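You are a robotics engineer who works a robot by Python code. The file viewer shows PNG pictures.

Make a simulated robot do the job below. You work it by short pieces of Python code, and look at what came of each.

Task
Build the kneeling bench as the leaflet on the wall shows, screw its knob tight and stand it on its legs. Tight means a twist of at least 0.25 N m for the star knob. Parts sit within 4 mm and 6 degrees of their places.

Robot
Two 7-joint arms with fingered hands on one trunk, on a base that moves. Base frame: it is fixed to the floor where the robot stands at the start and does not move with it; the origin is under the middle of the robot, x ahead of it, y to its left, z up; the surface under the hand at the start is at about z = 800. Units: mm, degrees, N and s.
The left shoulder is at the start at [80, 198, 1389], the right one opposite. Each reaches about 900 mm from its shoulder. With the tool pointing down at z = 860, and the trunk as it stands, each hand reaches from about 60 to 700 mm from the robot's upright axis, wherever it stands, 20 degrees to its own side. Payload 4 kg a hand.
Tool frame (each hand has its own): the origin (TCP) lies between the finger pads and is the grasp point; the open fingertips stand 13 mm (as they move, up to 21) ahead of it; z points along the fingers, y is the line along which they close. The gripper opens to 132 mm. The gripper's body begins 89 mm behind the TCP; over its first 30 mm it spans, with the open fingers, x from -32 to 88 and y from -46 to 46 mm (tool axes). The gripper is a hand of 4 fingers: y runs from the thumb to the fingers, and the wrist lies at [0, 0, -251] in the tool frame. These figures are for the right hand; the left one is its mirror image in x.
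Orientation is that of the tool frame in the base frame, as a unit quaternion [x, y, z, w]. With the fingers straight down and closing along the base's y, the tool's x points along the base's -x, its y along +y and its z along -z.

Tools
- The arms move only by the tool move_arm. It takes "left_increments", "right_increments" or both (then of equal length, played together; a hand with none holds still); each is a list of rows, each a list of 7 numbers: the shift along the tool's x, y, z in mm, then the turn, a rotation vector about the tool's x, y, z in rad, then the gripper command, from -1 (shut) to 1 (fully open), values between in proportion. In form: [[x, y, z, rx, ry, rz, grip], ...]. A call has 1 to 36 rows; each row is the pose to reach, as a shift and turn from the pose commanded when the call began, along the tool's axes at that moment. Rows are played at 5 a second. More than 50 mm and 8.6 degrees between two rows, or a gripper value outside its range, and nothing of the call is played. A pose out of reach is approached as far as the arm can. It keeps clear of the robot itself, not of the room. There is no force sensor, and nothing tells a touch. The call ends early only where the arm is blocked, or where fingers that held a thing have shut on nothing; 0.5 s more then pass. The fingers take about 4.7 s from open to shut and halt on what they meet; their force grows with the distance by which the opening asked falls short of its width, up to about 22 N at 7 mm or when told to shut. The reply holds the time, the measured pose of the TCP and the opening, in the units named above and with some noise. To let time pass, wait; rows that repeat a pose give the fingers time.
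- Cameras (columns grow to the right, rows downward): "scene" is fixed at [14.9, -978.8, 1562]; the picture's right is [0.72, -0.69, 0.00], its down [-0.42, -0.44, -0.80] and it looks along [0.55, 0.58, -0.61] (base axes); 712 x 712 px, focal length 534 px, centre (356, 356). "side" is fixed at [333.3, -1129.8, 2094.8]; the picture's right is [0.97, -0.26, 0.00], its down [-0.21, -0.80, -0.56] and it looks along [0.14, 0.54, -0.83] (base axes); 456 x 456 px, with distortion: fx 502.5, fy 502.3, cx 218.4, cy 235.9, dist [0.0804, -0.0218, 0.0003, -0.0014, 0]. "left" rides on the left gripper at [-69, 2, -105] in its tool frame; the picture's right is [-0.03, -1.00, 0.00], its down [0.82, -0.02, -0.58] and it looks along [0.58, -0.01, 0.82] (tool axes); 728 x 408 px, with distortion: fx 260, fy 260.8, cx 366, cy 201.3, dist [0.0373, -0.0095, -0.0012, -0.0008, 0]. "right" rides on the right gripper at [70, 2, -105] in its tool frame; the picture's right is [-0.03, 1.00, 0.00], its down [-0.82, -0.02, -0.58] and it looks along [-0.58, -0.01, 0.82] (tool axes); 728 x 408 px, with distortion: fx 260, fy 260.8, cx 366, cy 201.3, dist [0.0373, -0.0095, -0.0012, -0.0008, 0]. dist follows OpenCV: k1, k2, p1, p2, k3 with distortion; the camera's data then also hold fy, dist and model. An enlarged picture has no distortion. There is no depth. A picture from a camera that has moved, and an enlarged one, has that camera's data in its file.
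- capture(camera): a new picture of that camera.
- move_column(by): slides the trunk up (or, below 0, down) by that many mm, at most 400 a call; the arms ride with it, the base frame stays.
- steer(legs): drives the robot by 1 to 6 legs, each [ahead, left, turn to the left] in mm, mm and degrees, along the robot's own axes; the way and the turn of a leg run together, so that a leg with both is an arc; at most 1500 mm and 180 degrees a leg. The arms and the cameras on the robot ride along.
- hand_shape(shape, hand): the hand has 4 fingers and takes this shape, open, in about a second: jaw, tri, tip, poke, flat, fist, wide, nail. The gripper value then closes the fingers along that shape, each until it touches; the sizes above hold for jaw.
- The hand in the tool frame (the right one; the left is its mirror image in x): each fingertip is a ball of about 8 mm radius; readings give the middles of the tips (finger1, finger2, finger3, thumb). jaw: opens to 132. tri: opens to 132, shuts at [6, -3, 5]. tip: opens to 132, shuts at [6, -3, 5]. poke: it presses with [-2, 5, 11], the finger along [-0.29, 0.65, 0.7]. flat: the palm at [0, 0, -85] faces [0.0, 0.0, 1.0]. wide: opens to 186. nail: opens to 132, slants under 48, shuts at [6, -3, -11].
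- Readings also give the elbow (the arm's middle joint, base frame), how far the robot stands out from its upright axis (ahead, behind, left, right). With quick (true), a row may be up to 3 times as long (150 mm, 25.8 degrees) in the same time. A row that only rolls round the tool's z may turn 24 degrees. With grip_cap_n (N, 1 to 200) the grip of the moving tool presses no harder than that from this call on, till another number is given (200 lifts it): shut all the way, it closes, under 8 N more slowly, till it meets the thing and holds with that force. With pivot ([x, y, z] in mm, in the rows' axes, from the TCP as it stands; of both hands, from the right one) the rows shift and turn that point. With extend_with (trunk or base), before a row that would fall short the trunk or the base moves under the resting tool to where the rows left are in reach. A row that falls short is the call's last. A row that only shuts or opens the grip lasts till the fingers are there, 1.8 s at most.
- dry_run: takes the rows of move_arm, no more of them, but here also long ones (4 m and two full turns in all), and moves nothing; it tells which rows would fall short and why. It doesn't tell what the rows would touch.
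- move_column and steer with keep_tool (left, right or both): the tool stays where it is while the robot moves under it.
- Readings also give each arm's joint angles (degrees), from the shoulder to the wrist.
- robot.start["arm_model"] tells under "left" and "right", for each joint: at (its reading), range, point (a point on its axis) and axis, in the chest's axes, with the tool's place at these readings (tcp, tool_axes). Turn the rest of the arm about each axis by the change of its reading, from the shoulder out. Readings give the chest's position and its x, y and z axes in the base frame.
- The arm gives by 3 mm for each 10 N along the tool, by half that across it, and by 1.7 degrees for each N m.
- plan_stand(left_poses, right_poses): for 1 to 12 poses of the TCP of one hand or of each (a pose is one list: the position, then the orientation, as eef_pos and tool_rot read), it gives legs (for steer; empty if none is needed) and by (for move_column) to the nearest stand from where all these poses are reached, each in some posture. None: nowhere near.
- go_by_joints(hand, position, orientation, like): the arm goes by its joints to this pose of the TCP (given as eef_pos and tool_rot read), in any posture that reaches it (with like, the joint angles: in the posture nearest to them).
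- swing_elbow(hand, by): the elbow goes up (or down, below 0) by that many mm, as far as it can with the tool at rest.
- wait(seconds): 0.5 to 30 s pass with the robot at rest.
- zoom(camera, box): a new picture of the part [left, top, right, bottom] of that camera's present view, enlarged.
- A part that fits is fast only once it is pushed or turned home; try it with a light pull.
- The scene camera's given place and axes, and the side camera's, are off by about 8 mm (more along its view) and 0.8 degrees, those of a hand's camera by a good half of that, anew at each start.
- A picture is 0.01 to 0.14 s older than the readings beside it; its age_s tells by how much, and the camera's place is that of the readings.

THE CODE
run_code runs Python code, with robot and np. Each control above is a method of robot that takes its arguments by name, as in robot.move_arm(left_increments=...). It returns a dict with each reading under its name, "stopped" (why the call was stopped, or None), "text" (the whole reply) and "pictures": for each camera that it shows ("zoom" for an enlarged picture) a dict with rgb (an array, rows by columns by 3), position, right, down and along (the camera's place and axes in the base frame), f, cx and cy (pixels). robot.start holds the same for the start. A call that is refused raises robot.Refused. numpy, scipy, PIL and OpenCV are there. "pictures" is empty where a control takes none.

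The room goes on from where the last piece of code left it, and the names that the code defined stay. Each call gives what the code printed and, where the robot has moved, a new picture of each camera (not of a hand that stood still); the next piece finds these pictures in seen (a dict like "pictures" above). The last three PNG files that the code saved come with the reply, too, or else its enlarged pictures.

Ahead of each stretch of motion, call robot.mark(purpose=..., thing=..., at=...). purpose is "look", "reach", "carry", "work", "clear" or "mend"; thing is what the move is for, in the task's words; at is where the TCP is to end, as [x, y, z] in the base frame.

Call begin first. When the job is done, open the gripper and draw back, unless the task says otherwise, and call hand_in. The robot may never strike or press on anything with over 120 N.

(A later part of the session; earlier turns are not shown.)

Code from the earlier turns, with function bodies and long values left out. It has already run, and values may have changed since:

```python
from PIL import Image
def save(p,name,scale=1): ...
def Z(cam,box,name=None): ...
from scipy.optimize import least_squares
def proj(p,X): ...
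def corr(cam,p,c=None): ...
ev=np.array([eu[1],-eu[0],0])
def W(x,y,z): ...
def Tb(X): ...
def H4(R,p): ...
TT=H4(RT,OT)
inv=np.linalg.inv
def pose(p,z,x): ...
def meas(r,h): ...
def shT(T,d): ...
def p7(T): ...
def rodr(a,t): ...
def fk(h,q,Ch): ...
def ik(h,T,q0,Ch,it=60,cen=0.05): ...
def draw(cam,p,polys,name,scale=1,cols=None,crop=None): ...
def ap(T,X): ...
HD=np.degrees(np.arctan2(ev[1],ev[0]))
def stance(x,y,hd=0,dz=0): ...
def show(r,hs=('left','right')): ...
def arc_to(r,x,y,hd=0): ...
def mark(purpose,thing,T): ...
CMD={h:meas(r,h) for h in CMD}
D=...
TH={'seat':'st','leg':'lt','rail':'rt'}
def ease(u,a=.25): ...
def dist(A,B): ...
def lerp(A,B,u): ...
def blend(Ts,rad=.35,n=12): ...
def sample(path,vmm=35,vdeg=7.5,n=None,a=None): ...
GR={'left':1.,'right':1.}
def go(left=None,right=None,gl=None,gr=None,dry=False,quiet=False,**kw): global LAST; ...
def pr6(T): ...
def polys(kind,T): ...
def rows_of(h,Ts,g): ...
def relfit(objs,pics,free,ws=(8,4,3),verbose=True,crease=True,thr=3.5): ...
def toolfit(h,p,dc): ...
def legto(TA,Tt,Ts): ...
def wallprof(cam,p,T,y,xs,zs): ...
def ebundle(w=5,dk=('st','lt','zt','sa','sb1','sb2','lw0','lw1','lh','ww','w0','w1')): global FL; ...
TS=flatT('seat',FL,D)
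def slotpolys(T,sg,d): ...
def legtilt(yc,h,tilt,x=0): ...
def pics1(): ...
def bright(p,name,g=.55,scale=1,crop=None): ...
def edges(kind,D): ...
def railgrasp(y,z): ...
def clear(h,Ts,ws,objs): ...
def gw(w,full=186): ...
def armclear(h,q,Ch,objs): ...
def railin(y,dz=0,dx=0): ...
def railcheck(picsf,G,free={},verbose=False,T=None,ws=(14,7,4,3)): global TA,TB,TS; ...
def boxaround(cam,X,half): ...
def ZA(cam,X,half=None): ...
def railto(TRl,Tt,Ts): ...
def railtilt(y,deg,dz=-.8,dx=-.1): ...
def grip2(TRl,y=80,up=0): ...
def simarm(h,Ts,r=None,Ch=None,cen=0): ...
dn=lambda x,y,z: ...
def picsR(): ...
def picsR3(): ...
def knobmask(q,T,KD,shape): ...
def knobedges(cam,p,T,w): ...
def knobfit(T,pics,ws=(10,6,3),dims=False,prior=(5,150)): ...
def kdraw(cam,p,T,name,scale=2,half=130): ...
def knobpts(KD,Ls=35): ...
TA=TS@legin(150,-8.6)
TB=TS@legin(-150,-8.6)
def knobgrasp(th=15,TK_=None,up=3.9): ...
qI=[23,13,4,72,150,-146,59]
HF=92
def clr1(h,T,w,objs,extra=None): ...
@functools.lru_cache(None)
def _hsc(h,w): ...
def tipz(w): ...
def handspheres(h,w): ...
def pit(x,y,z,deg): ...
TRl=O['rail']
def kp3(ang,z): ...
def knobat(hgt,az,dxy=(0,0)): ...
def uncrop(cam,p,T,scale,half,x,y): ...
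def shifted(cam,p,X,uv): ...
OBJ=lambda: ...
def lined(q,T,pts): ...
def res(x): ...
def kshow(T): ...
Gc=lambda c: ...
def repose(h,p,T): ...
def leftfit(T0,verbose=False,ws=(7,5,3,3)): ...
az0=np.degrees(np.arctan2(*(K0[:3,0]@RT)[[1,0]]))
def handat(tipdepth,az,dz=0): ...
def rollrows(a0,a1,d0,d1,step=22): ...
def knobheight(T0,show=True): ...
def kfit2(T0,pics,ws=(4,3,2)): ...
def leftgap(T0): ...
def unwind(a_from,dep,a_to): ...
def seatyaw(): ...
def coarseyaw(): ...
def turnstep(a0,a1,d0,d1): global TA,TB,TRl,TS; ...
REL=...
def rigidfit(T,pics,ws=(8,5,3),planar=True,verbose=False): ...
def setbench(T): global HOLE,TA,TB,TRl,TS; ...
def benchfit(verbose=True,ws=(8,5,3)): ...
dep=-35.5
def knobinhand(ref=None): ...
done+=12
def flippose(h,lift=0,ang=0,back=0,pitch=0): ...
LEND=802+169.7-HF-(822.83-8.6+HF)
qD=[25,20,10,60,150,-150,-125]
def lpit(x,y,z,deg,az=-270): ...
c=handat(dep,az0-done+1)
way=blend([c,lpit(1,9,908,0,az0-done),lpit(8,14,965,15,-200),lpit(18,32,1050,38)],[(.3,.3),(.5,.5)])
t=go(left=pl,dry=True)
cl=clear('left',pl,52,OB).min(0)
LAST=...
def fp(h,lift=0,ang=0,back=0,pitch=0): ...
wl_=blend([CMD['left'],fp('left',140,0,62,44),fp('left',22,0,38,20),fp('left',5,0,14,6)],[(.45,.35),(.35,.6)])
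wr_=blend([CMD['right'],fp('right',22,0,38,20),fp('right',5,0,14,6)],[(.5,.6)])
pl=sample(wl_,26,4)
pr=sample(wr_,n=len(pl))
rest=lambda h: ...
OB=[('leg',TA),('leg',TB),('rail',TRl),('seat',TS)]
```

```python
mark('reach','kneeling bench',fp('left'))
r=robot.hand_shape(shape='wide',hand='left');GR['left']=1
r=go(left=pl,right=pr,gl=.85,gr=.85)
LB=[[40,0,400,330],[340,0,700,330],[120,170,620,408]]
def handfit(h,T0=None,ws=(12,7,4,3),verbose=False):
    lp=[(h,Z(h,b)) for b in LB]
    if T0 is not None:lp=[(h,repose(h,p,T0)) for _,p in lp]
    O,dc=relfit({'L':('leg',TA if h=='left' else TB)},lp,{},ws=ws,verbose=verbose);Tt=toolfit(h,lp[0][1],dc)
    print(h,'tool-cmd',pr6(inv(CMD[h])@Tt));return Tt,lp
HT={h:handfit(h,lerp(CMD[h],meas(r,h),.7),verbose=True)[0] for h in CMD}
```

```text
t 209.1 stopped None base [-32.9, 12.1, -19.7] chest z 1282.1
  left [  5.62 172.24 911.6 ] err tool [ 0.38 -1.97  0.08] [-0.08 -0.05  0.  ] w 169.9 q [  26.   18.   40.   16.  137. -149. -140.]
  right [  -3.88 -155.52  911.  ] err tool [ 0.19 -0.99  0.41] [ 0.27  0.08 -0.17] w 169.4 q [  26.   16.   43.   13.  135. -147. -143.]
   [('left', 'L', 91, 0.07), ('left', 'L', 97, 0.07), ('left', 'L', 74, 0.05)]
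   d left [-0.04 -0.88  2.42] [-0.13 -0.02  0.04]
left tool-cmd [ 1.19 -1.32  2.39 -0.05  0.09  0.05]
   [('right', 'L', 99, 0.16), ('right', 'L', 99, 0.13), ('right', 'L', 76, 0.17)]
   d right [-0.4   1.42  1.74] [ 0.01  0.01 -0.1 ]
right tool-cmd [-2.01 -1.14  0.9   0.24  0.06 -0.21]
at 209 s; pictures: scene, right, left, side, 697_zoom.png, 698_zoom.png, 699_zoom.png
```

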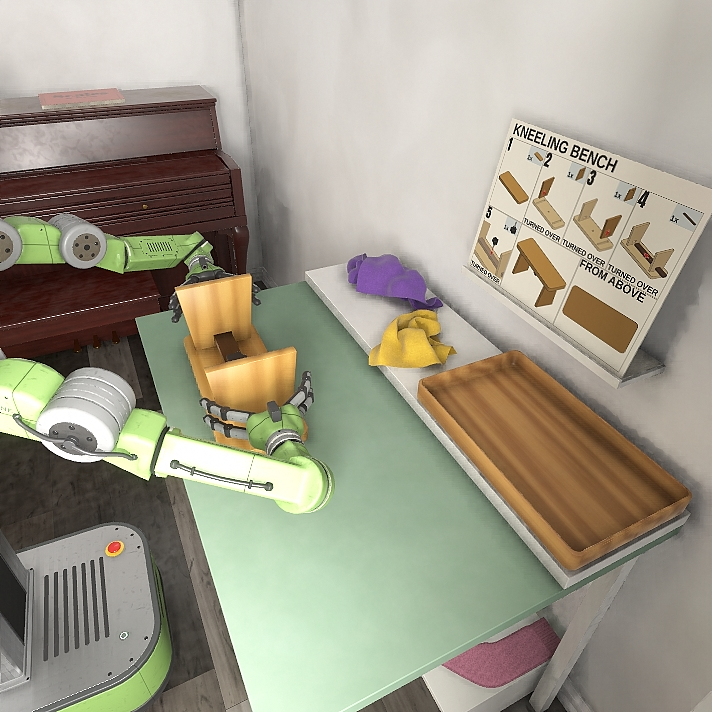

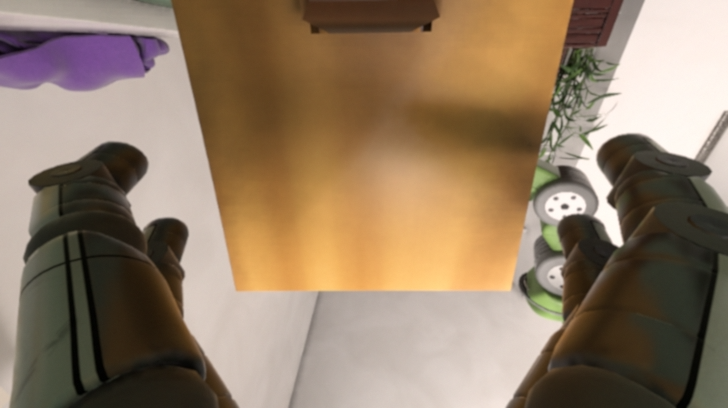

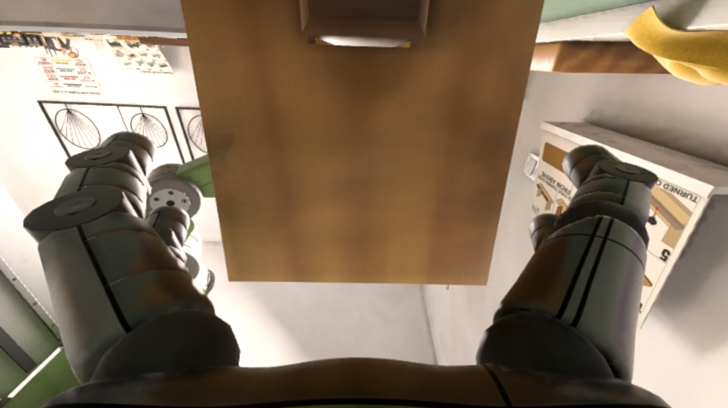

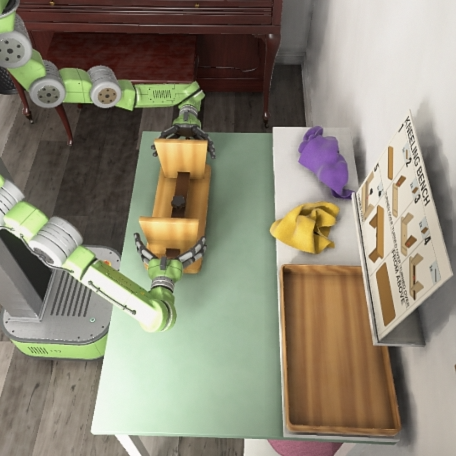

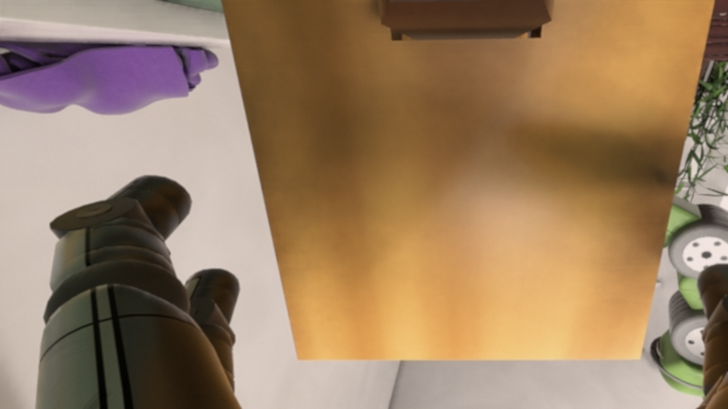

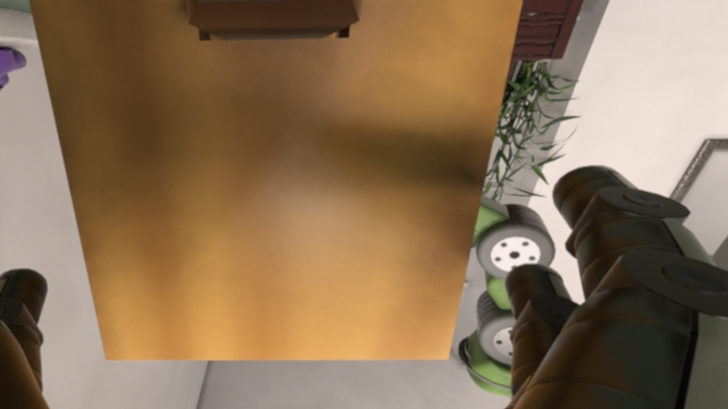

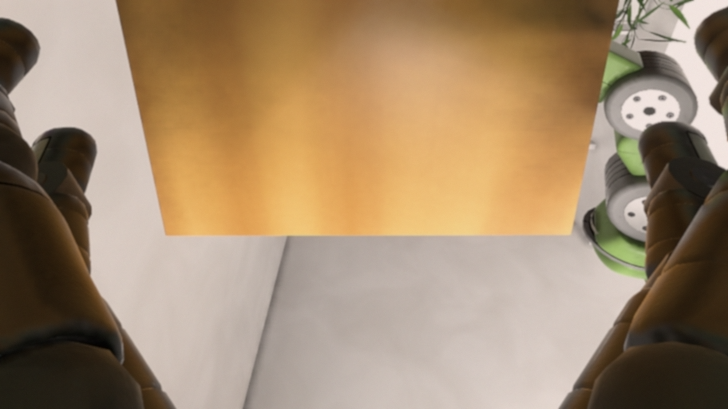

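```python
for h in CMD:CMD[h]=lerp(HT[h],meas(LAST,h),.45)
r=go(left=sample([CMD['left'],fp('left')],n=4),right=sample([CMD['right'],fp('right')],n=4),gl=.8,gr=.8)
if not r['stopped'] and max(dist(meas(r,h),CMD[h])[0] for h in CMD)<4:
    r=go(left=[fp('left')]*2,right=[fp('right')]*2,gl=-1,gr=-1)
    benchfit()
    for h in CMD:
        HT[h],lp=handfit(h,CMD[h]);print(ap(inv(TS)@HT[h],np.array(r[h+'_fingertips'])))
    save(ZA('side',W(0,-150,900))[1],'a.png',1.5);save(ZA('side',W(0,150,900))[1],'b.png',1.5)
```

```text
t 210.4 stopped None base [-32.9, 12.1, -19.7] chest z 1282.1
  left [  1.76 159.3  905.1 ] err tool [-1.13  1.55 -0.84] [ 0.3  -0.13  0.09] w 166.9 q [  26.   21.   33.   15.  141. -149. -143.]
  right [  -3.63 -142.49  906.6 ] err tool [-0.37 -0.91 -0.58] [0.06 0.04 0.23] w 167.9 q [  24.   20.   32.   17.  141. -149. -142.]
t 212.2 stopped None base [-33.0, 12.2, -19.7] chest z 1282.0
  left [  2.5  161.22 904.5 ] err tool [-1.73  0.86 -2.79] [ 0.07  0.   -0.  ] w 142.2 q [  26.   21.   32.   15.  141. -150. -143.]
  right [  -5.97 -143.05  904.6 ] err tool [ 1.63  1.42 -1.2 ] [ 0.18 -0.07  0.25] w 143.9 q [  25.   20.   32.   17.  141. -148. -142.]
  rigid 962 0.26
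 bench [ -0.66   8.28 822.83   0.    -0.    -1.5 ]
left tool-cmd [-1.04  1.31  0.21  0.23  0.13  0.15]
[[-77.01 144.73  64.37]
 [-81.42 148.29 100.95]
 [ 82.17 150.16 100.38]
 [ 77.28 148.56  64.67]]
right tool-cmd [-0.44  1.16  0.15  0.17 -0.15  0.27]
[[ -77.08 -146.5    66.5 ]
 [ -80.62 -149.68  102.21]
 [  81.87 -151.65  101.34]
 [  77.52 -147.85   65.37]]
at 212 s; pictures: scene, right, left, side, a.png, b.png
```

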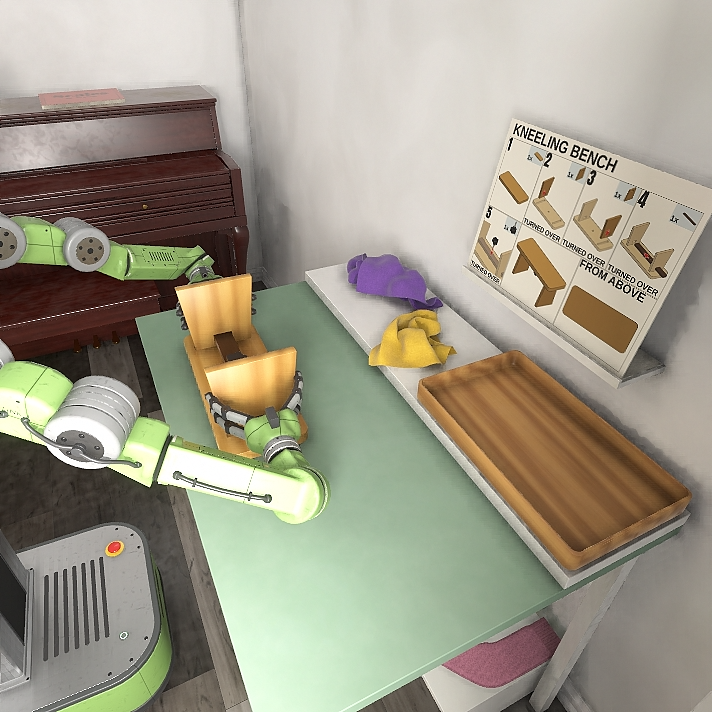

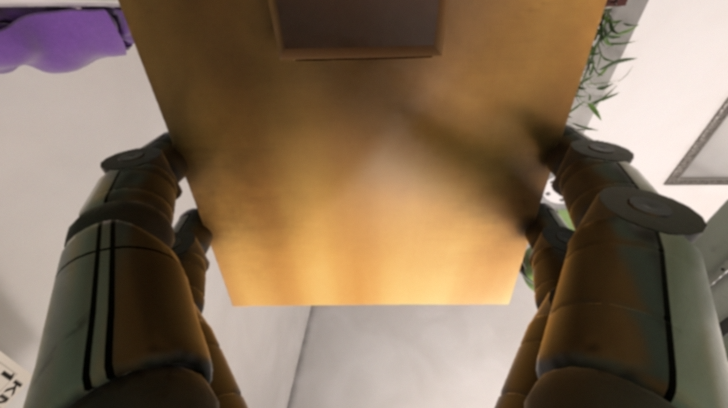

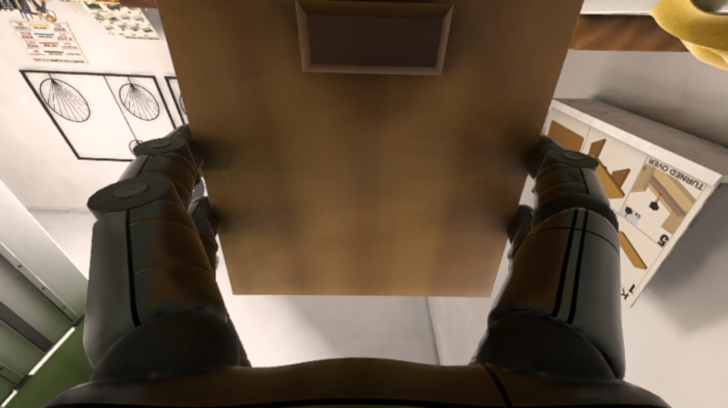

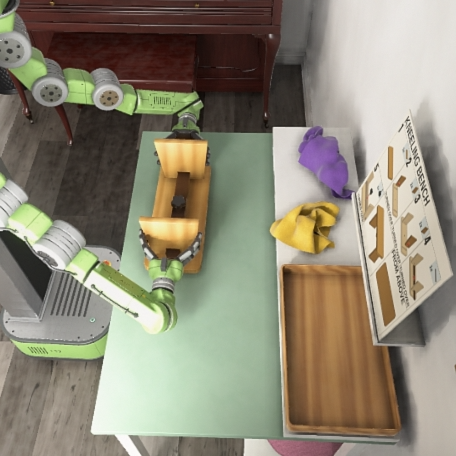

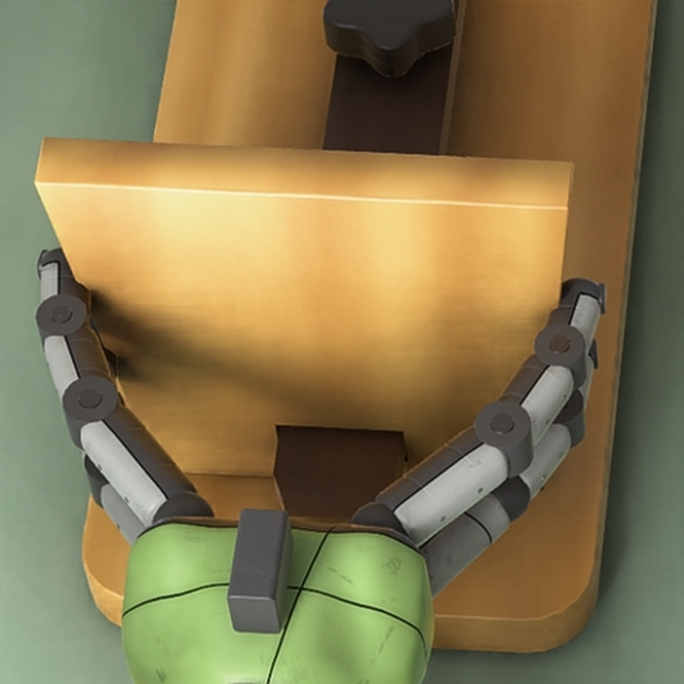

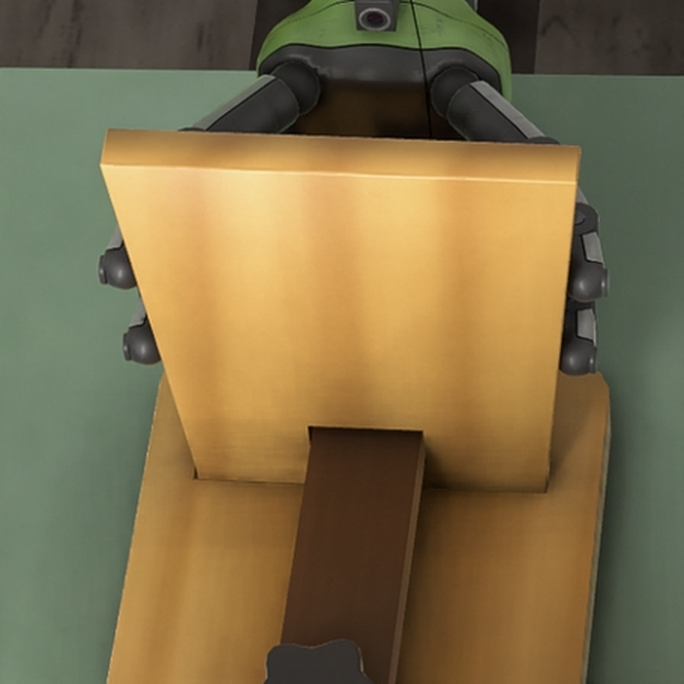

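```python
print(GR, LEND if 'LEND' in globals() else None)
for h in ['left','right']:
    print(h); print(np.round(CMD[h],2)); print(np.round(fp(h),2))
```

```text
{'left': -1.0, 'right': -1.0} -26.529999999999973
left
[[ -0.    -0.94  -0.34 510.38]
 [ -0.     0.34  -0.94 -22.32]
 [  1.    -0.    -0.   906.23]
 [  0.     0.     0.     1.  ]]
[[ -0.    -0.94  -0.34 510.36]
 [ -0.     0.34  -0.94 -22.29]
 [  1.    -0.    -0.   906.23]
 [  0.     0.     0.     1.  ]]
right
[[   0.     -0.94    0.34  409.44]
 [   0.      0.34    0.94 -305.25]
 [  -1.     -0.      0.    906.23]
 [   0.      0.      0.      1.  ]]
[[   0.     -0.94    0.34  409.39]
 [   0.      0.34    0.94 -305.21]
 [  -1.     -0.      0.    906.23]
 [   0.      0.      0.      1.  ]]
at 212 s; pictures: none, as the robot has not moved
```

```python
ps={c:robot.capture(camera=c) for c in ['scene','side','left','right']}
print(ps['scene']['text'])
save(ps['scene']['pictures']['scene'],'a.png')
save(ps['side']['pictures']['side'],'b.png',1.5)
Image.fromarray(np.vstack([ps['left']['pictures']['left']['rgb'],ps['right']['pictures']['right']['rgb']])).save('c.png')
print(LAST['text'])
print(D, TH); print({k:(v[0],np.round(pr6(v[1]),2)) for k,v in REL.items()})
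```

```text
taken
clock: 212.2
left_eef_pos: [510.5, -19.4, 904.5]
left_tool_rot: [0.408, -0.578, 0.408, 0.578]
left_gripper_width: 142.2
left_shape: wide
left_fingertips: [[-17.8, 75.8, 4.9], [18.8, 80.1, 1.4], [17.8, -83.5, 0.2], [-17.9, -78.5, 1.7]]
left_joint angles: [25.7, 20.9, 32.4, 14.6, 141.3, -149.5, -143.1]
left_elbow: [322.6, 186.8, 1054.2]
right_eef_pos: [407.7, -305.9, 904.6]
right_tool_rot: [-0.405, 0.579, 0.408, 0.578]
right_gripper_width: 143.9
right_shape: wide
right_fingertips: [[17.7, 75.9, 3.3], [-18.0, 79.6, 0.2], [-17.9, -82.9, -1.3], [18.1, -78.7, 2.4]]
right_joint angles: [24.7, 20.0, 32.0, 16.8, 141.3, -148.5, -142.2]
right_elbow: [125.5, -351.3, 1051.2]
left joints allow a turn about the tool's z of: [40.0, -320.0]
right joints allow a turn about the tool's z of: [320.0, -40.0]
trunk travel left (down, up): [-692.0, 148.0]
robot x, y, heading: [-33.0, 12.2, -19.7]
stands out: [614.0, 275.0, 463.0, 455.0]
chest position: [-30.9, 8.7, 1282.0]
chest axes: [[0.9409, -0.3387, -0.0027], [0.3387, 0.9409, 0.0], [0.0025, -0.0009, 1.0]]
{'sx': 85.0, 'sy': 210.0, 'st': np.float64(20.73742383200353), 'sa': np.float64(65.50686390603416), 'sb1': np.float64(140.51185113341143), 'sb2': np.float64(159.59547861044132), 'lw0': np.float64(64.82583119287958), 'lw1': np.float64(81.89834612001664), 'lh': np.float64(169.71848726148332), 'lt': 17.4, 'ww': np.float64(21.002975424279434), 'w0': np.float64(22.14716281526542), 'w1': np.float64(40.1039747559592), 'rw': 20.0, 'rl': 185.0, 'rt': 16.0, 'zt': np.float64(802.0954791323854), 'rc': 7.8, 'rew': 16.2, 'rez': 2.8} {'seat': 'st', 'leg': 'lt', 'rail': 'rt'}
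{'seat': ('seat', array([0., 0., 0., 0., 0., 0.])), 'A': ('leg', array([  0.6, 141.1,  -8.6,  90. ,   0. ,   0. ])), 'B': ('leg', array([  -0.1, -158.7,   -8.6,   90. ,    0. ,    0. ])), 'rail': ('rail', array([ 0.5 ,  0.4 , 29.77,  0.  ,  0.  ,  0.  ]))}
at 212 s; pictures: a.png, b.png, c.png
```

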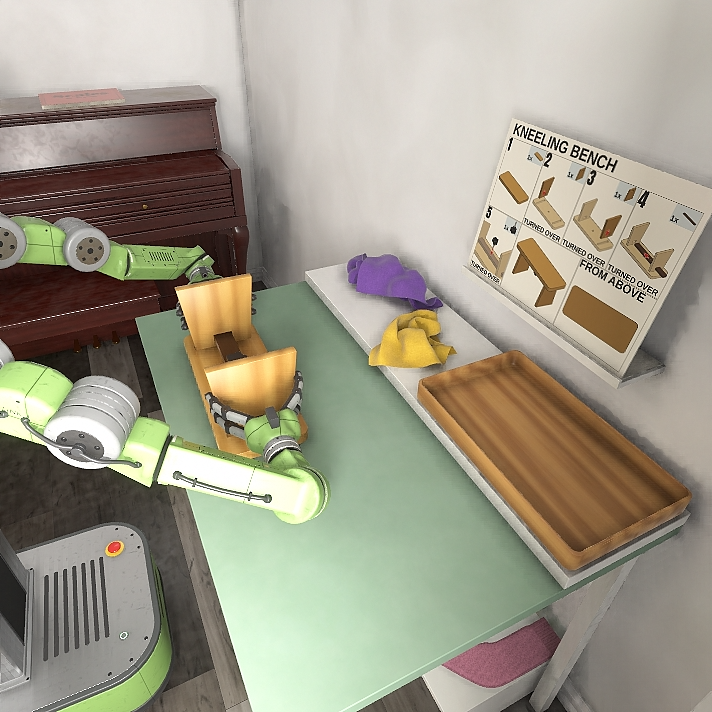

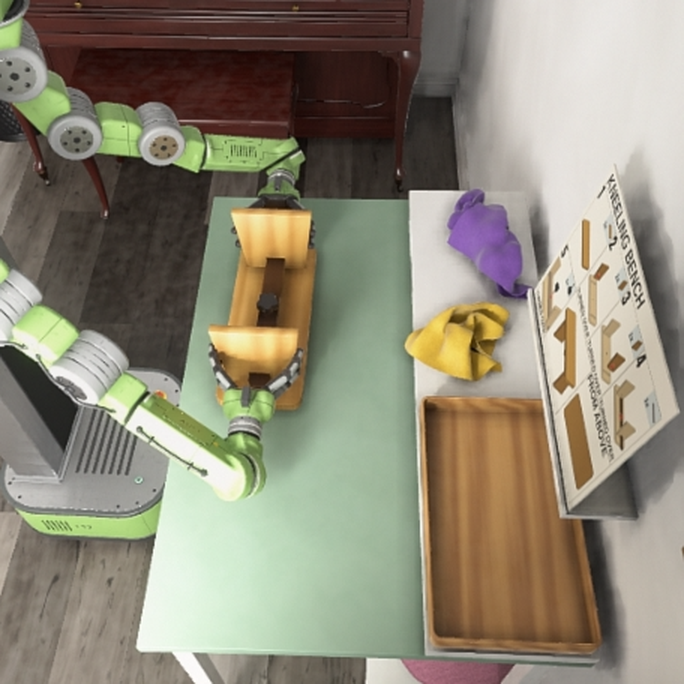

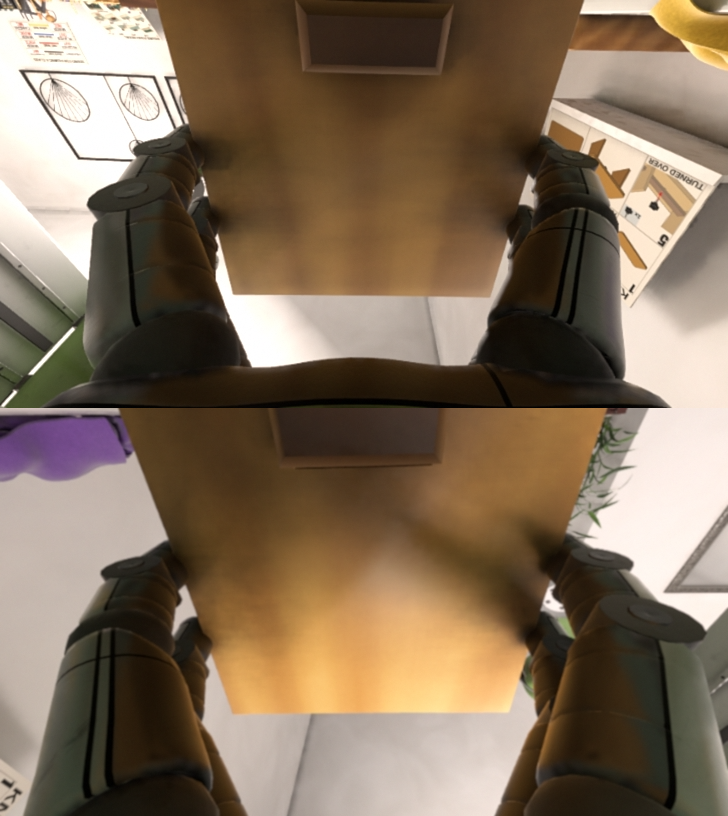

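```python
LUP=57
mark('carry','kneeling bench',fp('right',LEND,180))
us=ease(np.arange(1,9)/8,.4)
Ls=[fp('left',LUP*u) for u in us];Rs=[fp('right',LUP*u) for u in us]
print(np.round(us*LUP,1))
print(go(left=Ls,right=Rs,gl=-1,gr=-1,dry=True))
r=go(left=Ls,right=Rs,gl=-1,gr=-1)
print(r['text'])
```

```text
[ 1.9  7.4 16.7 28.5 40.3 49.6 55.1 57. ]
every row is in reach
t 213.9 stopped None base [-32.9, 12.1, -19.7] chest z 1283.2
  left [  2.77 159.42 958.2 ] err tool [-5.03  0.51 -0.98] [ 0.12 -0.25 -0.22] w 141.7 q [  26.   10.   50.   17.  148. -152. -130.]
  right [  -4.37 -145.05  958.4 ] err tool [ 4.83 -0.29 -3.17] [ 0.28 -0.02  0.58] w 143.9 q [  25.   10.   48.   20.  148. -152. -130.]
clock: 213.9
left_eef_pos: [510.2, -21.2, 958.2]
left_tool_rot: [-0.41, 0.578, -0.406, -0.577]
left_gripper_width: 141.7
left_shape: wide
left_fingertips: [[-17.8, 75.8, 4.9], [18.8, 80.1, 1.4], [17.8, -83.5, 0.2], [-19.4, -78.7, 1.8]]
left_joint angles: [25.6, 10.5, 49.8, 16.6, 147.7, -152.5, -130.5]
left_elbow: [303.6, 187.7, 1064.2]
right_eef_pos: [408.6, -308.3, 958.4]
right_tool_rot: [-0.403, 0.581, 0.409, 0.577]
right_gripper_width: 143.9
right_shape: wide
right_fingertips: [[17.7, 75.9, 3.3], [-18.0, 79.6, 0.2], [-17.9, -82.9, -1.3], [18.2, -78.1, 2.1]]
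right_joint angles: [24.8, 10.1, 48.1, 19.8, 147.6, -151.6, -129.7]
right_elbow: [111.8, -338.0, 1063.1]
left joints allow a turn about the tool's z of: [50.0, -310.0]
right joints allow a turn about the tool's z of: [310.0, -50.0]
trunk travel left (down, up): [-692.0, 148.0]
robot x, y, heading: [-32.9, 12.1, -19.7]
stands out: [615.0, 275.0, 461.0, 455.0]
chest position: [-28.8, 6.5, 1283.2]
chest axes: [[0.9409, -0.3386, -0.0045], [0.3386, 0.9409, 0.0], [0.0042, -0.0015, 1.0]]
at 214 s; pictures: scene, right, left, side
```

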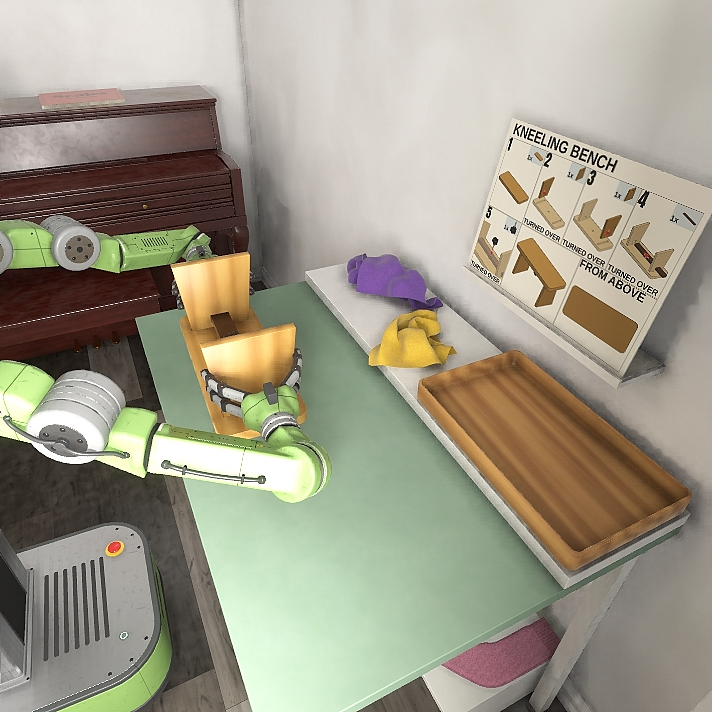

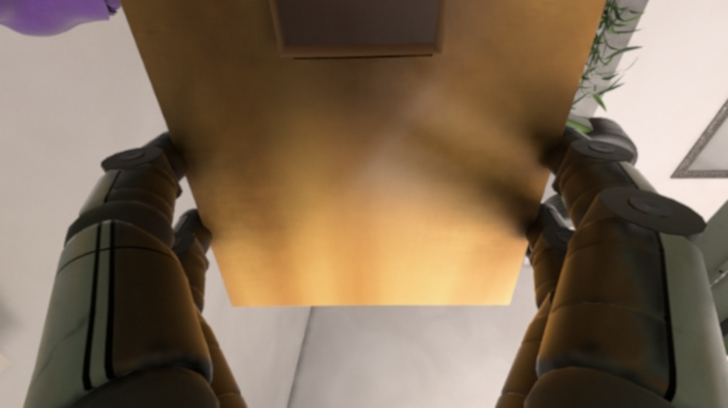

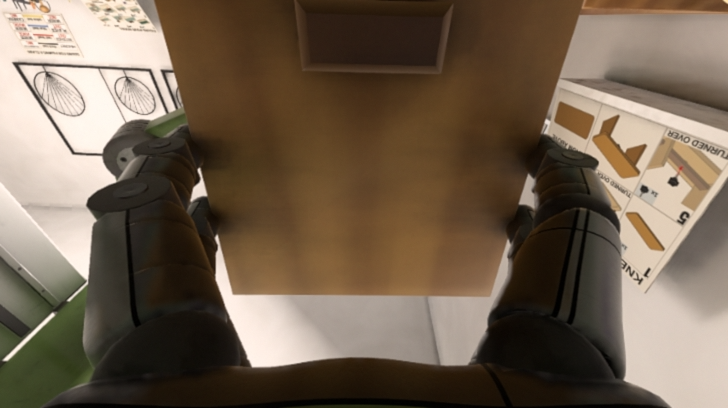

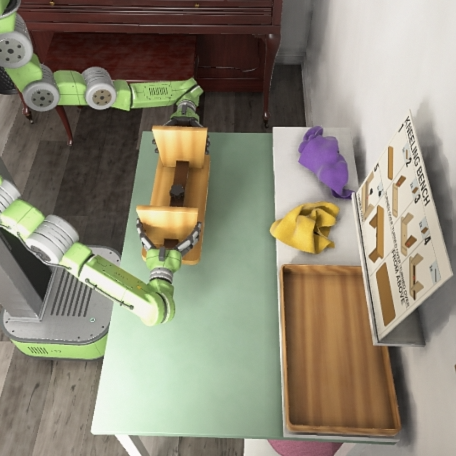

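```python
T0=shT(TS,[0,0,52])
cen=ap(T0,np.array([0,0,60.]))
cen=np.array(cen).reshape(-1)[:3]
pics=[ZA('scene',cen,110),ZA('side',cen,80)]
Tl=rigidfit(T0,pics,planar=False,verbose=True)
print(np.round(pr6(np.linalg.inv(TT)@Tl),2), np.round(pr6(np.linalg.inv(TT)@TS),2))
for (c,p),nm in zip(pics,['a.png','b.png']):
    pl=sum([polys(k,Tl@G) for n,(k,G) in REL.items()],[])
    draw(c,p,pl,nm)
us=ease(np.arange(1,27)/26,.25)
Ls=[fp('left',LUP,180*u) for u in us];Rs=[fp('right',LUP,180*u) for u in us]
print(np.round(np.diff(np.r_[0,us])*180,1))
print(np.round(np.array(rows_of('left',Ls,-1))[-3:],3)); print(np.round(np.array(rows_of('right',Rs,-1))[-3:],3))
print(go(left=Ls,right=Rs,gl=-1,gr=-1,dry=True))
```

```text
rigid 405 0.21
[ -0.69   7.4  876.26   0.25   0.3   -1.53] [ -0.66   8.28 822.83   0.    -0.    -1.5 ]
[0.7 2.1 3.6 5.  6.4 7.8 9.1 9.2 9.2 9.2 9.2 9.2 9.2 9.2 9.2 9.2 9.2 9.2 9.2 9.1 7.8 6.4 5.  3.6 2.1 0.7]
[[ 0.   -0.    0.   -0.   -0.   -3.09 -1.  ]
 [ 0.   -0.    0.   -0.   -0.   -3.13 -1.  ]
 [ 0.   -0.    0.   -0.    0.   -3.14 -1.  ]]
[[ 0.   -0.    0.    0.   -0.    3.09 -1.  ]
 [ 0.   -0.    0.    0.   -0.    3.13 -1.  ]
 [ 0.   -0.    0.    0.    0.    3.14 -1.  ]]
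every row is in reach
at 214 s; pictures: scene, side, a.png, b.png
```

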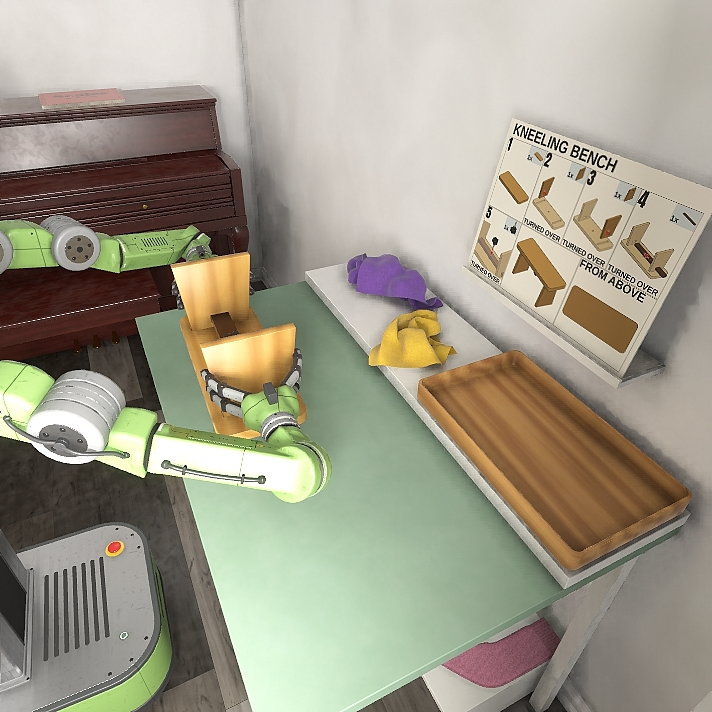

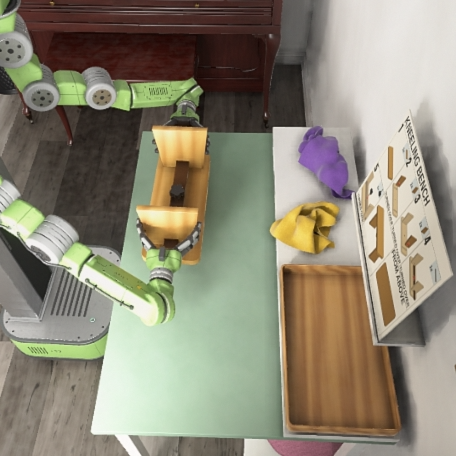

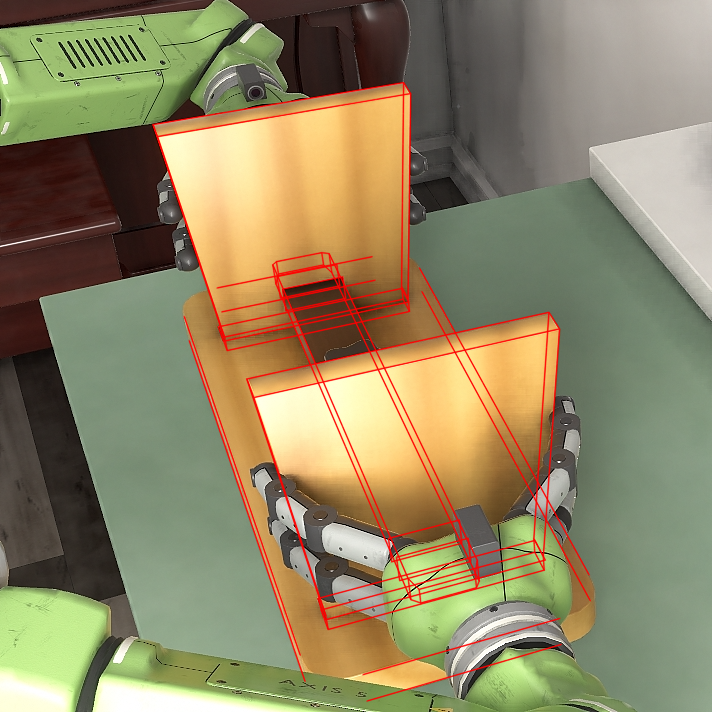

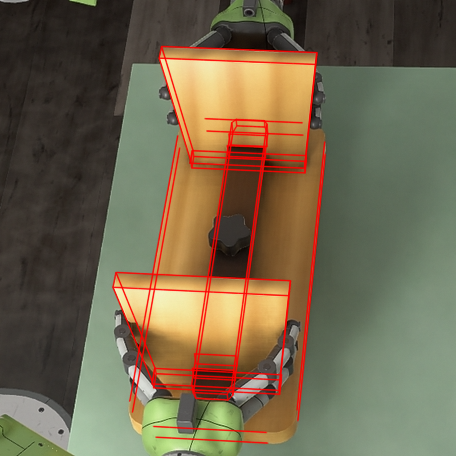

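```python
def tri2(obs):
    f=lambda X:np.concatenate([proj(corr(c,p),np.atleast_2d(X))[0]-np.array(uv) for c,p,uv in obs])
    s=least_squares(f,cen);return s.x,s.fun
Tr=meas(LAST,'right')
for a,b in [((457,512),(180,396)),((482,506),(195,397)),((475,545),(177,421)),((499,539),(192,422))]:
    X,e=tri2([(pics[0][0],pics[0][1],a),(pics[1][0],pics[1][1],b)])
    print(np.round((np.linalg.inv(Tr)@np.r_[X,1])[:3],1),np.round(e,1))
n=35;k=np.arange(1,n+1)
angs=180*ease(np.minimum(k/30,1),.2)
lifts=LUP+(LEND+24-LUP)*ease(np.clip((k-23)/12,0,1),.4)
dep=lambda a:max(83.4*np.cos(np.radians(a))+85*abs(np.sin(np.radians(a))),104.1*np.cos(np.radians(a))+85*abs(np.sin(np.radians(a))),-77.7*np.cos(np.radians(a))+82*abs(np.sin(np.radians(a))))
print(np.round([[a,l,906.2-3.6+l-802.1-dep(a)] for a,l in zip(angs,lifts)],1).T)
Ls=[fp('left',l,a) for l,a in zip(lifts,angs)];Rs=[fp('right',l,a) for l,a in zip(lifts,angs)]
print(go(left=Ls,right=Rs,gl=-1,gr=-1,dry=True))
for h,Ts in(('left',Ls),('right',Rs)):
    print(np.round(simarm(h,Ts+[fp(h,LEND,180)])[[0,10,20,30,34,35]],1))
```

```text
[ -57.8    7.5 -109.5] [-0. -0.  0.  0.]
[ -56.6   -5.4 -108.4] [ 0.2  0.2 -0.3 -0.4]
[ -57.5    6.5 -135.8] [-0.1 -0.1  0.1  0.2]
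[ -55.6   -6.  -134.1] [ 0.3  0.2 -0.4 -0.5]
[[  0.6   2.5   5.6  10.   15.6  22.5  30.   37.5  45.   52.5  60.   67.5  75.   82.5  90.   97.5 105.  112.5 120.  127.5 135.  142.5 150.  157.5 164.4 170.  174.4 177.5 179.4 180.  180.  180.
  180.  180.  180. ]
 [ 57.   57.   57.   57.   57.   57.   57.   57.   57.   57.   57.   57.   57.   57.   57.   57.   57.   57.   57.   57.   57.   57.   57.   56.1  53.6  49.2  43.2  35.5  27.2  19.   11.3   5.2
    0.9  -1.7  -2.5]
 [ 52.5  49.8  45.6  40.2  34.4  28.8  24.8  23.2  23.8  26.7  31.8  39.1  48.5  59.6  72.5  66.1  58.2  52.   47.6  45.1  44.6  45.9  49.2  53.5  57.1  59.   58.4  54.8  49.1  41.8  34.1  28.
   23.7  21.1  20.3]]
every row is in reach
[[  25.6   11.7   49.4   15.8  148.2 -153.  -129.6    0.   138.   412. ]
 [  25.6   13.1   55.2    4.2  145.  -151.6  -76.3    0.   140.   416. ]
 [  25.6   13.1   55.2    4.2  144.9 -151.6   -1.3    0.   140.   416. ]
 [  25.6   21.1   40.9    3.3  139.3 -148.6   33.4    0.   136.   415. ]
 [  25.6   24.1   34.8    4.5  137.9 -147.7   30.8    0.   135.   415. ]
 [  25.6   31.3   21.2    7.2  134.9 -145.9   25.4    0.   134.   415. ]]
[[  24.6   11.3   47.5   19.2  147.8 -151.7 -129.4    0.   414.   139. ]
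 [  24.6   12.8   55.8    3.5  143.8 -149.9  -77.9    0.   419.   142. ]
 [  24.6   12.8   55.8    3.4  143.8 -149.9   -2.9    0.   419.   142. ]
 [  24.6   20.7   41.3    3.1  138.6 -147.2   32.3    0.   419.   138. ]
 [  24.6   23.7   35.3    4.2  137.2 -146.4   29.7    0.   418.   137. ]
 [  24.6   30.8   21.9    6.8  134.4 -144.6   24.4    0.   419.   136. ]]
at 214 s; pictures: scene, side
```

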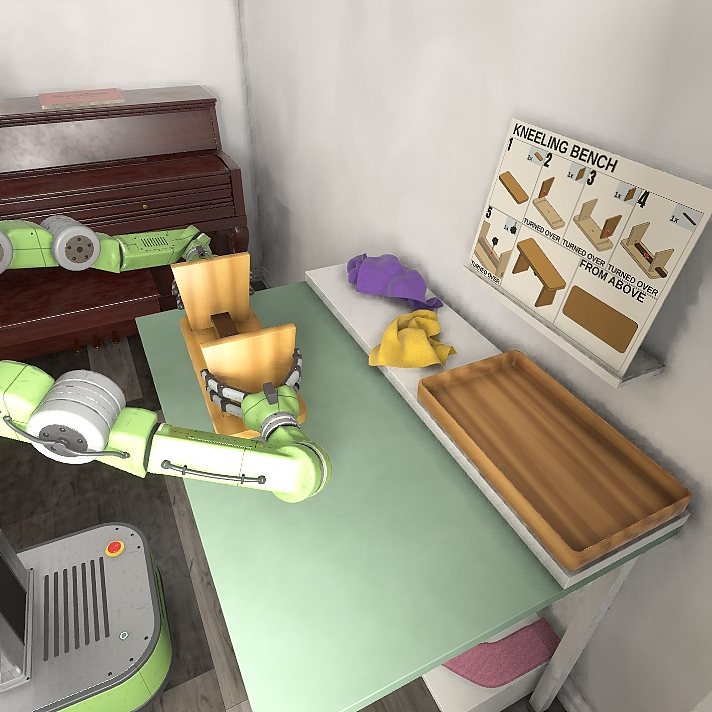

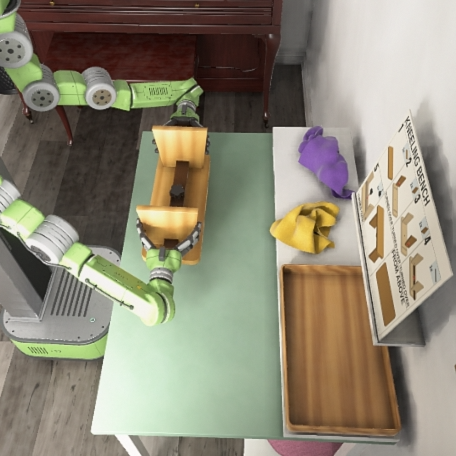

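```python
mark('carry','kneeling bench',fp('right',LEND,180))
r=go(left=Ls,right=Rs,gl=-1,gr=-1)
print(r['text'])
```

```text
t 221.4 stopped None base [-32.9, 12.1, -19.7] chest z 1283.2
  left [  3.56 159.89 902.1 ] err tool [ 1.6   0.27 -1.47] [ 0.4  -0.19 -0.43] w 140.6 q [  25.   21.   31.   16.  142. -150.   39.]
  right [  -3.83 -145.08  902.3 ] err tool [-1.4   0.83 -3.19] [ 0.3  -0.02  0.81] w 142.2 q [  25.   23.   36.    5.  138. -148.   32.]
clock: 221.4
left_eef_pos: [511.1, -21.0, 902.1]
left_tool_rot: [-0.577, -0.407, 0.582, -0.404]
left_gripper_width: 140.6
left_shape: wide
left_fingertips: [[-18.2, 76.6, 3.1], [18.3, 81.4, 1.4], [17.8, -83.5, 0.2], [-17.8, -78.1, 2.1]]
left_joint angles: [25.4, 21.2, 30.7, 16.5, 142.3, -150.4, 38.6]
left_elbow: [323.9, 190.3, 1050.0]
right_eef_pos: [409.1, -308.5, 902.3]
right_tool_rot: [0.58, 0.405, 0.574, -0.413]
right_gripper_width: 142.2
right_shape: wide
right_fingertips: [[17.4, 76.6, 2.4], [-17.8, 81.1, -0.4], [-17.9, -81.6, 0.1], [18.0, -78.5, 2.0]]
right_joint angles: [24.7, 22.8, 35.8, 5.4, 138.1, -147.5, 31.8]
right_elbow: [137.8, -360.9, 1069.5]
left joints allow a turn about the tool's z of: [220.0, -140.0]
right joints allow a turn about the tool's z of: [140.0, -220.0]
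trunk travel left (down, up): [-692.0, 148.0]
robot x, y, heading: [-32.9, 12.1, -19.7]
stands out: [613.0, 275.0, 461.0, 456.0]
chest position: [-28.6, 6.5, 1283.2]
chest axes: [[0.9409, -0.3386, -0.0047], [0.3386, 0.9409, 0.0], [0.0044, -0.0016, 1.0]]
at 221 s; pictures: scene, right, left, side
```

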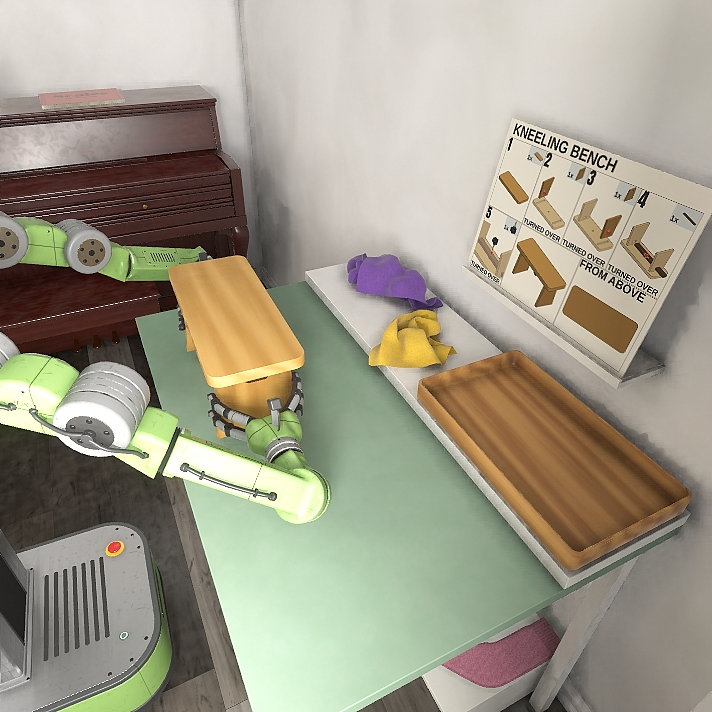

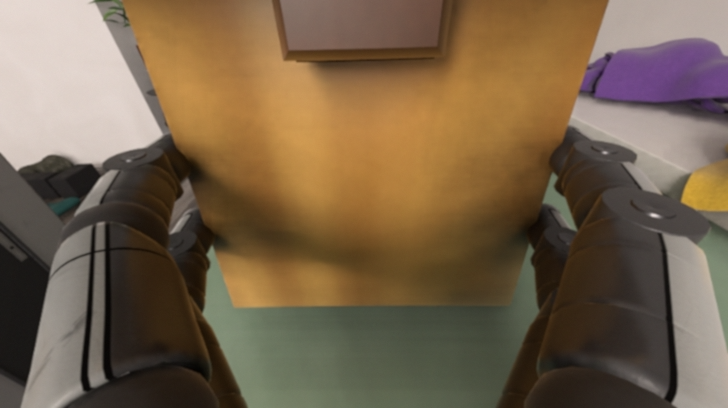

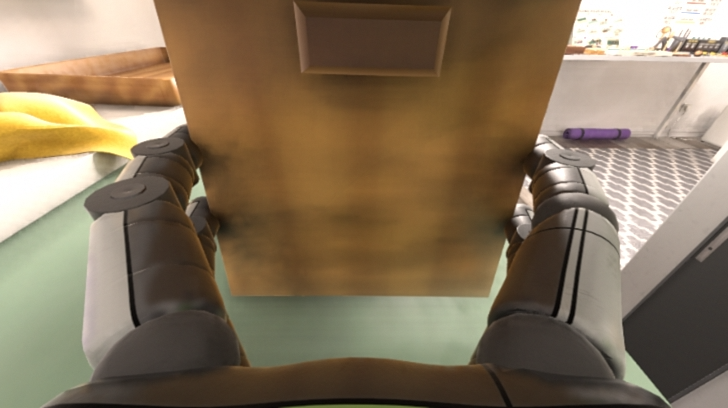

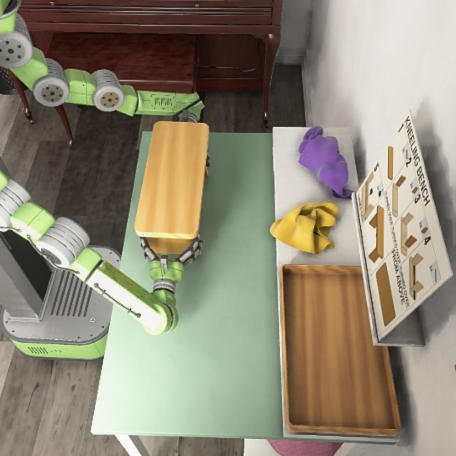

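```python
Tf=fp('right',LEND+24-2,180)@np.linalg.inv(fp('right'))@TS
cen=(Tf@np.array([0,0,60.,1]))[:3]
pics=[ZA('scene',cen,110),ZA('side',cen,80)]
Tu=rigidfit(Tf,pics,planar=False,verbose=True)
print(np.round((np.linalg.inv(TT)@Tu),3)); print(np.round(pr6(np.linalg.inv(Tf)@Tu),2))
def feet(T): return np.array([(np.linalg.inv(TT)@T@np.array([x,y,161.1,1]))[:3] for y in(150,-150) for x in(-82,82)])
print(np.round(feet(Tu),1));print(np.round(feet(Tf),1))
for (c,p),nm in zip(pics,['a.png','b.png']):
    pl=sum([polys(k,Tu@G) for n,(k,G) in REL.items()],[])
    draw(c,p,pl,nm)
```

```text
rigid 241 0.22
[[ -1.     0.03  -0.01  -1.12]
 [  0.03   1.    -0.     7.04]
 [  0.01  -0.    -1.   987.45]
 [  0.     0.     0.     1.  ]]
[ 0.43 -1.25 -2.34  0.14  0.27 -0.04]
[[  83.9  154.5  825.6]
 [ -80.1  158.7  826.4]
 [  76.3 -145.4  826.3]
 [ -87.7 -141.2  827.1]]
[[  85.2  156.1  824. ]
 [ -78.7  160.4  824. ]
 [  77.4 -143.8  824. ]
 [ -86.5 -139.5  824. ]]
at 221 s; pictures: a.png, b.png
```

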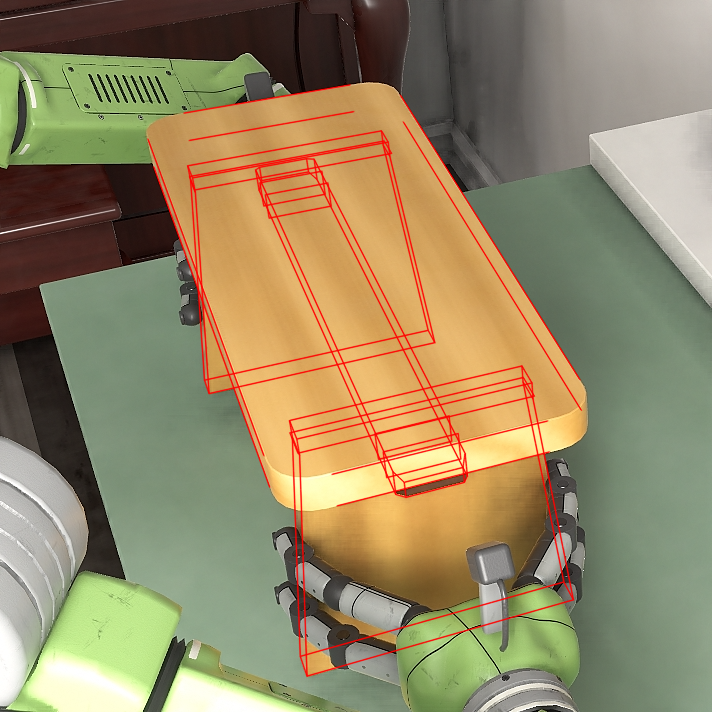

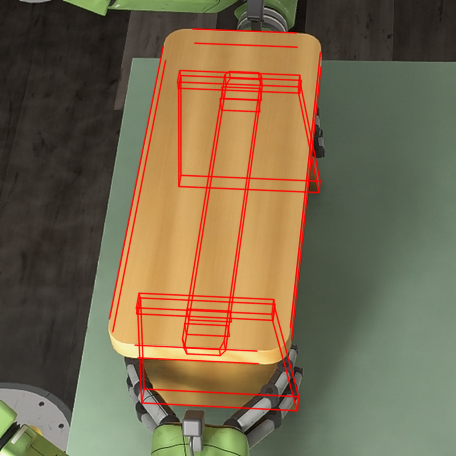

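```python
L2=LEND-2
ls=LEND+24-np.array([2,6,11,16,19.5,22,23.8,25.2,26])
Ls=[fp('left',l,180) for l in ls];Rs=[fp('right',l,180) for l in ls]
d=go(left=Ls,right=Rs,gl=-1,gr=-1,dry=True);print(d)
if 'every row is in reach' in d:
    mark('carry','kneeling bench',Rs[-1])
    r=go(left=Ls,right=Rs,gl=-1,gr=-1)
    print(r['text'])
    Tf=shT(Tu,[0,0,-23.5]);cen=(Tf@np.array([0,0,60.,1]))[:3]
    pics=[ZA('scene',cen,110),ZA('side',cen,80)]
    Td=rigidfit(Tf,pics,planar=False,verbose=True)
    print(np.round(feet(Td),1))
    for (c,p),nm in zip(pics,['a.png','b.png']):
        save(p,nm)
```

```text
every row is in reach
t 223.5 stopped None base [-33.0, 12.1, -19.7] chest z 1283.0
  left [  3.12 160.58 878.3 ] err tool [-0.6  -0.19 -2.15] [ 0.35 -0.18 -0.03] w 140.6 q [  25.   30.   18.   15.  138. -148.   30.]
  right [  -5.16 -144.57  877.4 ] err tool [-0.3  -0.51 -2.71] [ 0.3  -0.04  0.23] w 142.3 q [  25.   31.   22.    8.  135. -145.   26.]
clock: 223.5
left_eef_pos: [510.9, -20.2, 878.3]
left_tool_rot: [-0.578, -0.405, 0.58, -0.406]
left_gripper_width: 140.6
left_shape: wide
left_fingertips: [[-18.2, 76.6, 3.1], [18.3, 80.2, 1.0], [17.8, -83.5, 0.2], [-17.8, -78.1, 2.1]]
left_joint angles: [25.4, 29.8, 17.9, 15.2, 138.0, -147.9, 30.4]
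left_elbow: [338.3, 188.5, 1049.2]
right_eef_pos: [408.0, -307.6, 877.4]
right_tool_rot: [0.578, 0.408, 0.576, -0.41]
right_gripper_width: 142.3
right_shape: wide
right_fingertips: [[17.4, 76.6, 2.4], [-17.8, 81.1, -0.4], [-17.9, -81.6, 0.1], [18.0, -78.5, 2.0]]
right_joint angles: [24.7, 30.6, 21.5, 7.8, 134.8, -145.3, 25.5]
right_elbow: [148.6, -374.1, 1065.5]
left joints allow a turn about the tool's z of: [210.0, -150.0]
right joints allow a turn about the tool's z of: [150.0, -210.0]
trunk travel left (down, up): [-692.0, 148.0]
robot x, y, heading: [-33.0, 12.1, -19.7]
stands out: [613.0, 275.0, 462.0, 456.0]
chest position: [-28.7, 7.7, 1283.0]
chest axes: [[0.9409, -0.3386, -0.0034], [0.3386, 0.9409, 0.0], [0.0032, -0.0012, 1.0]]
  rigid 232 0.17
[[  84.5  154.5  802.4]
 [ -79.5  159.   802.1]
 [  76.3 -145.4  802.3]
 [ -87.6 -140.9  802. ]]
at 224 s; pictures: scene, right, left, side, a.png, b.png
```

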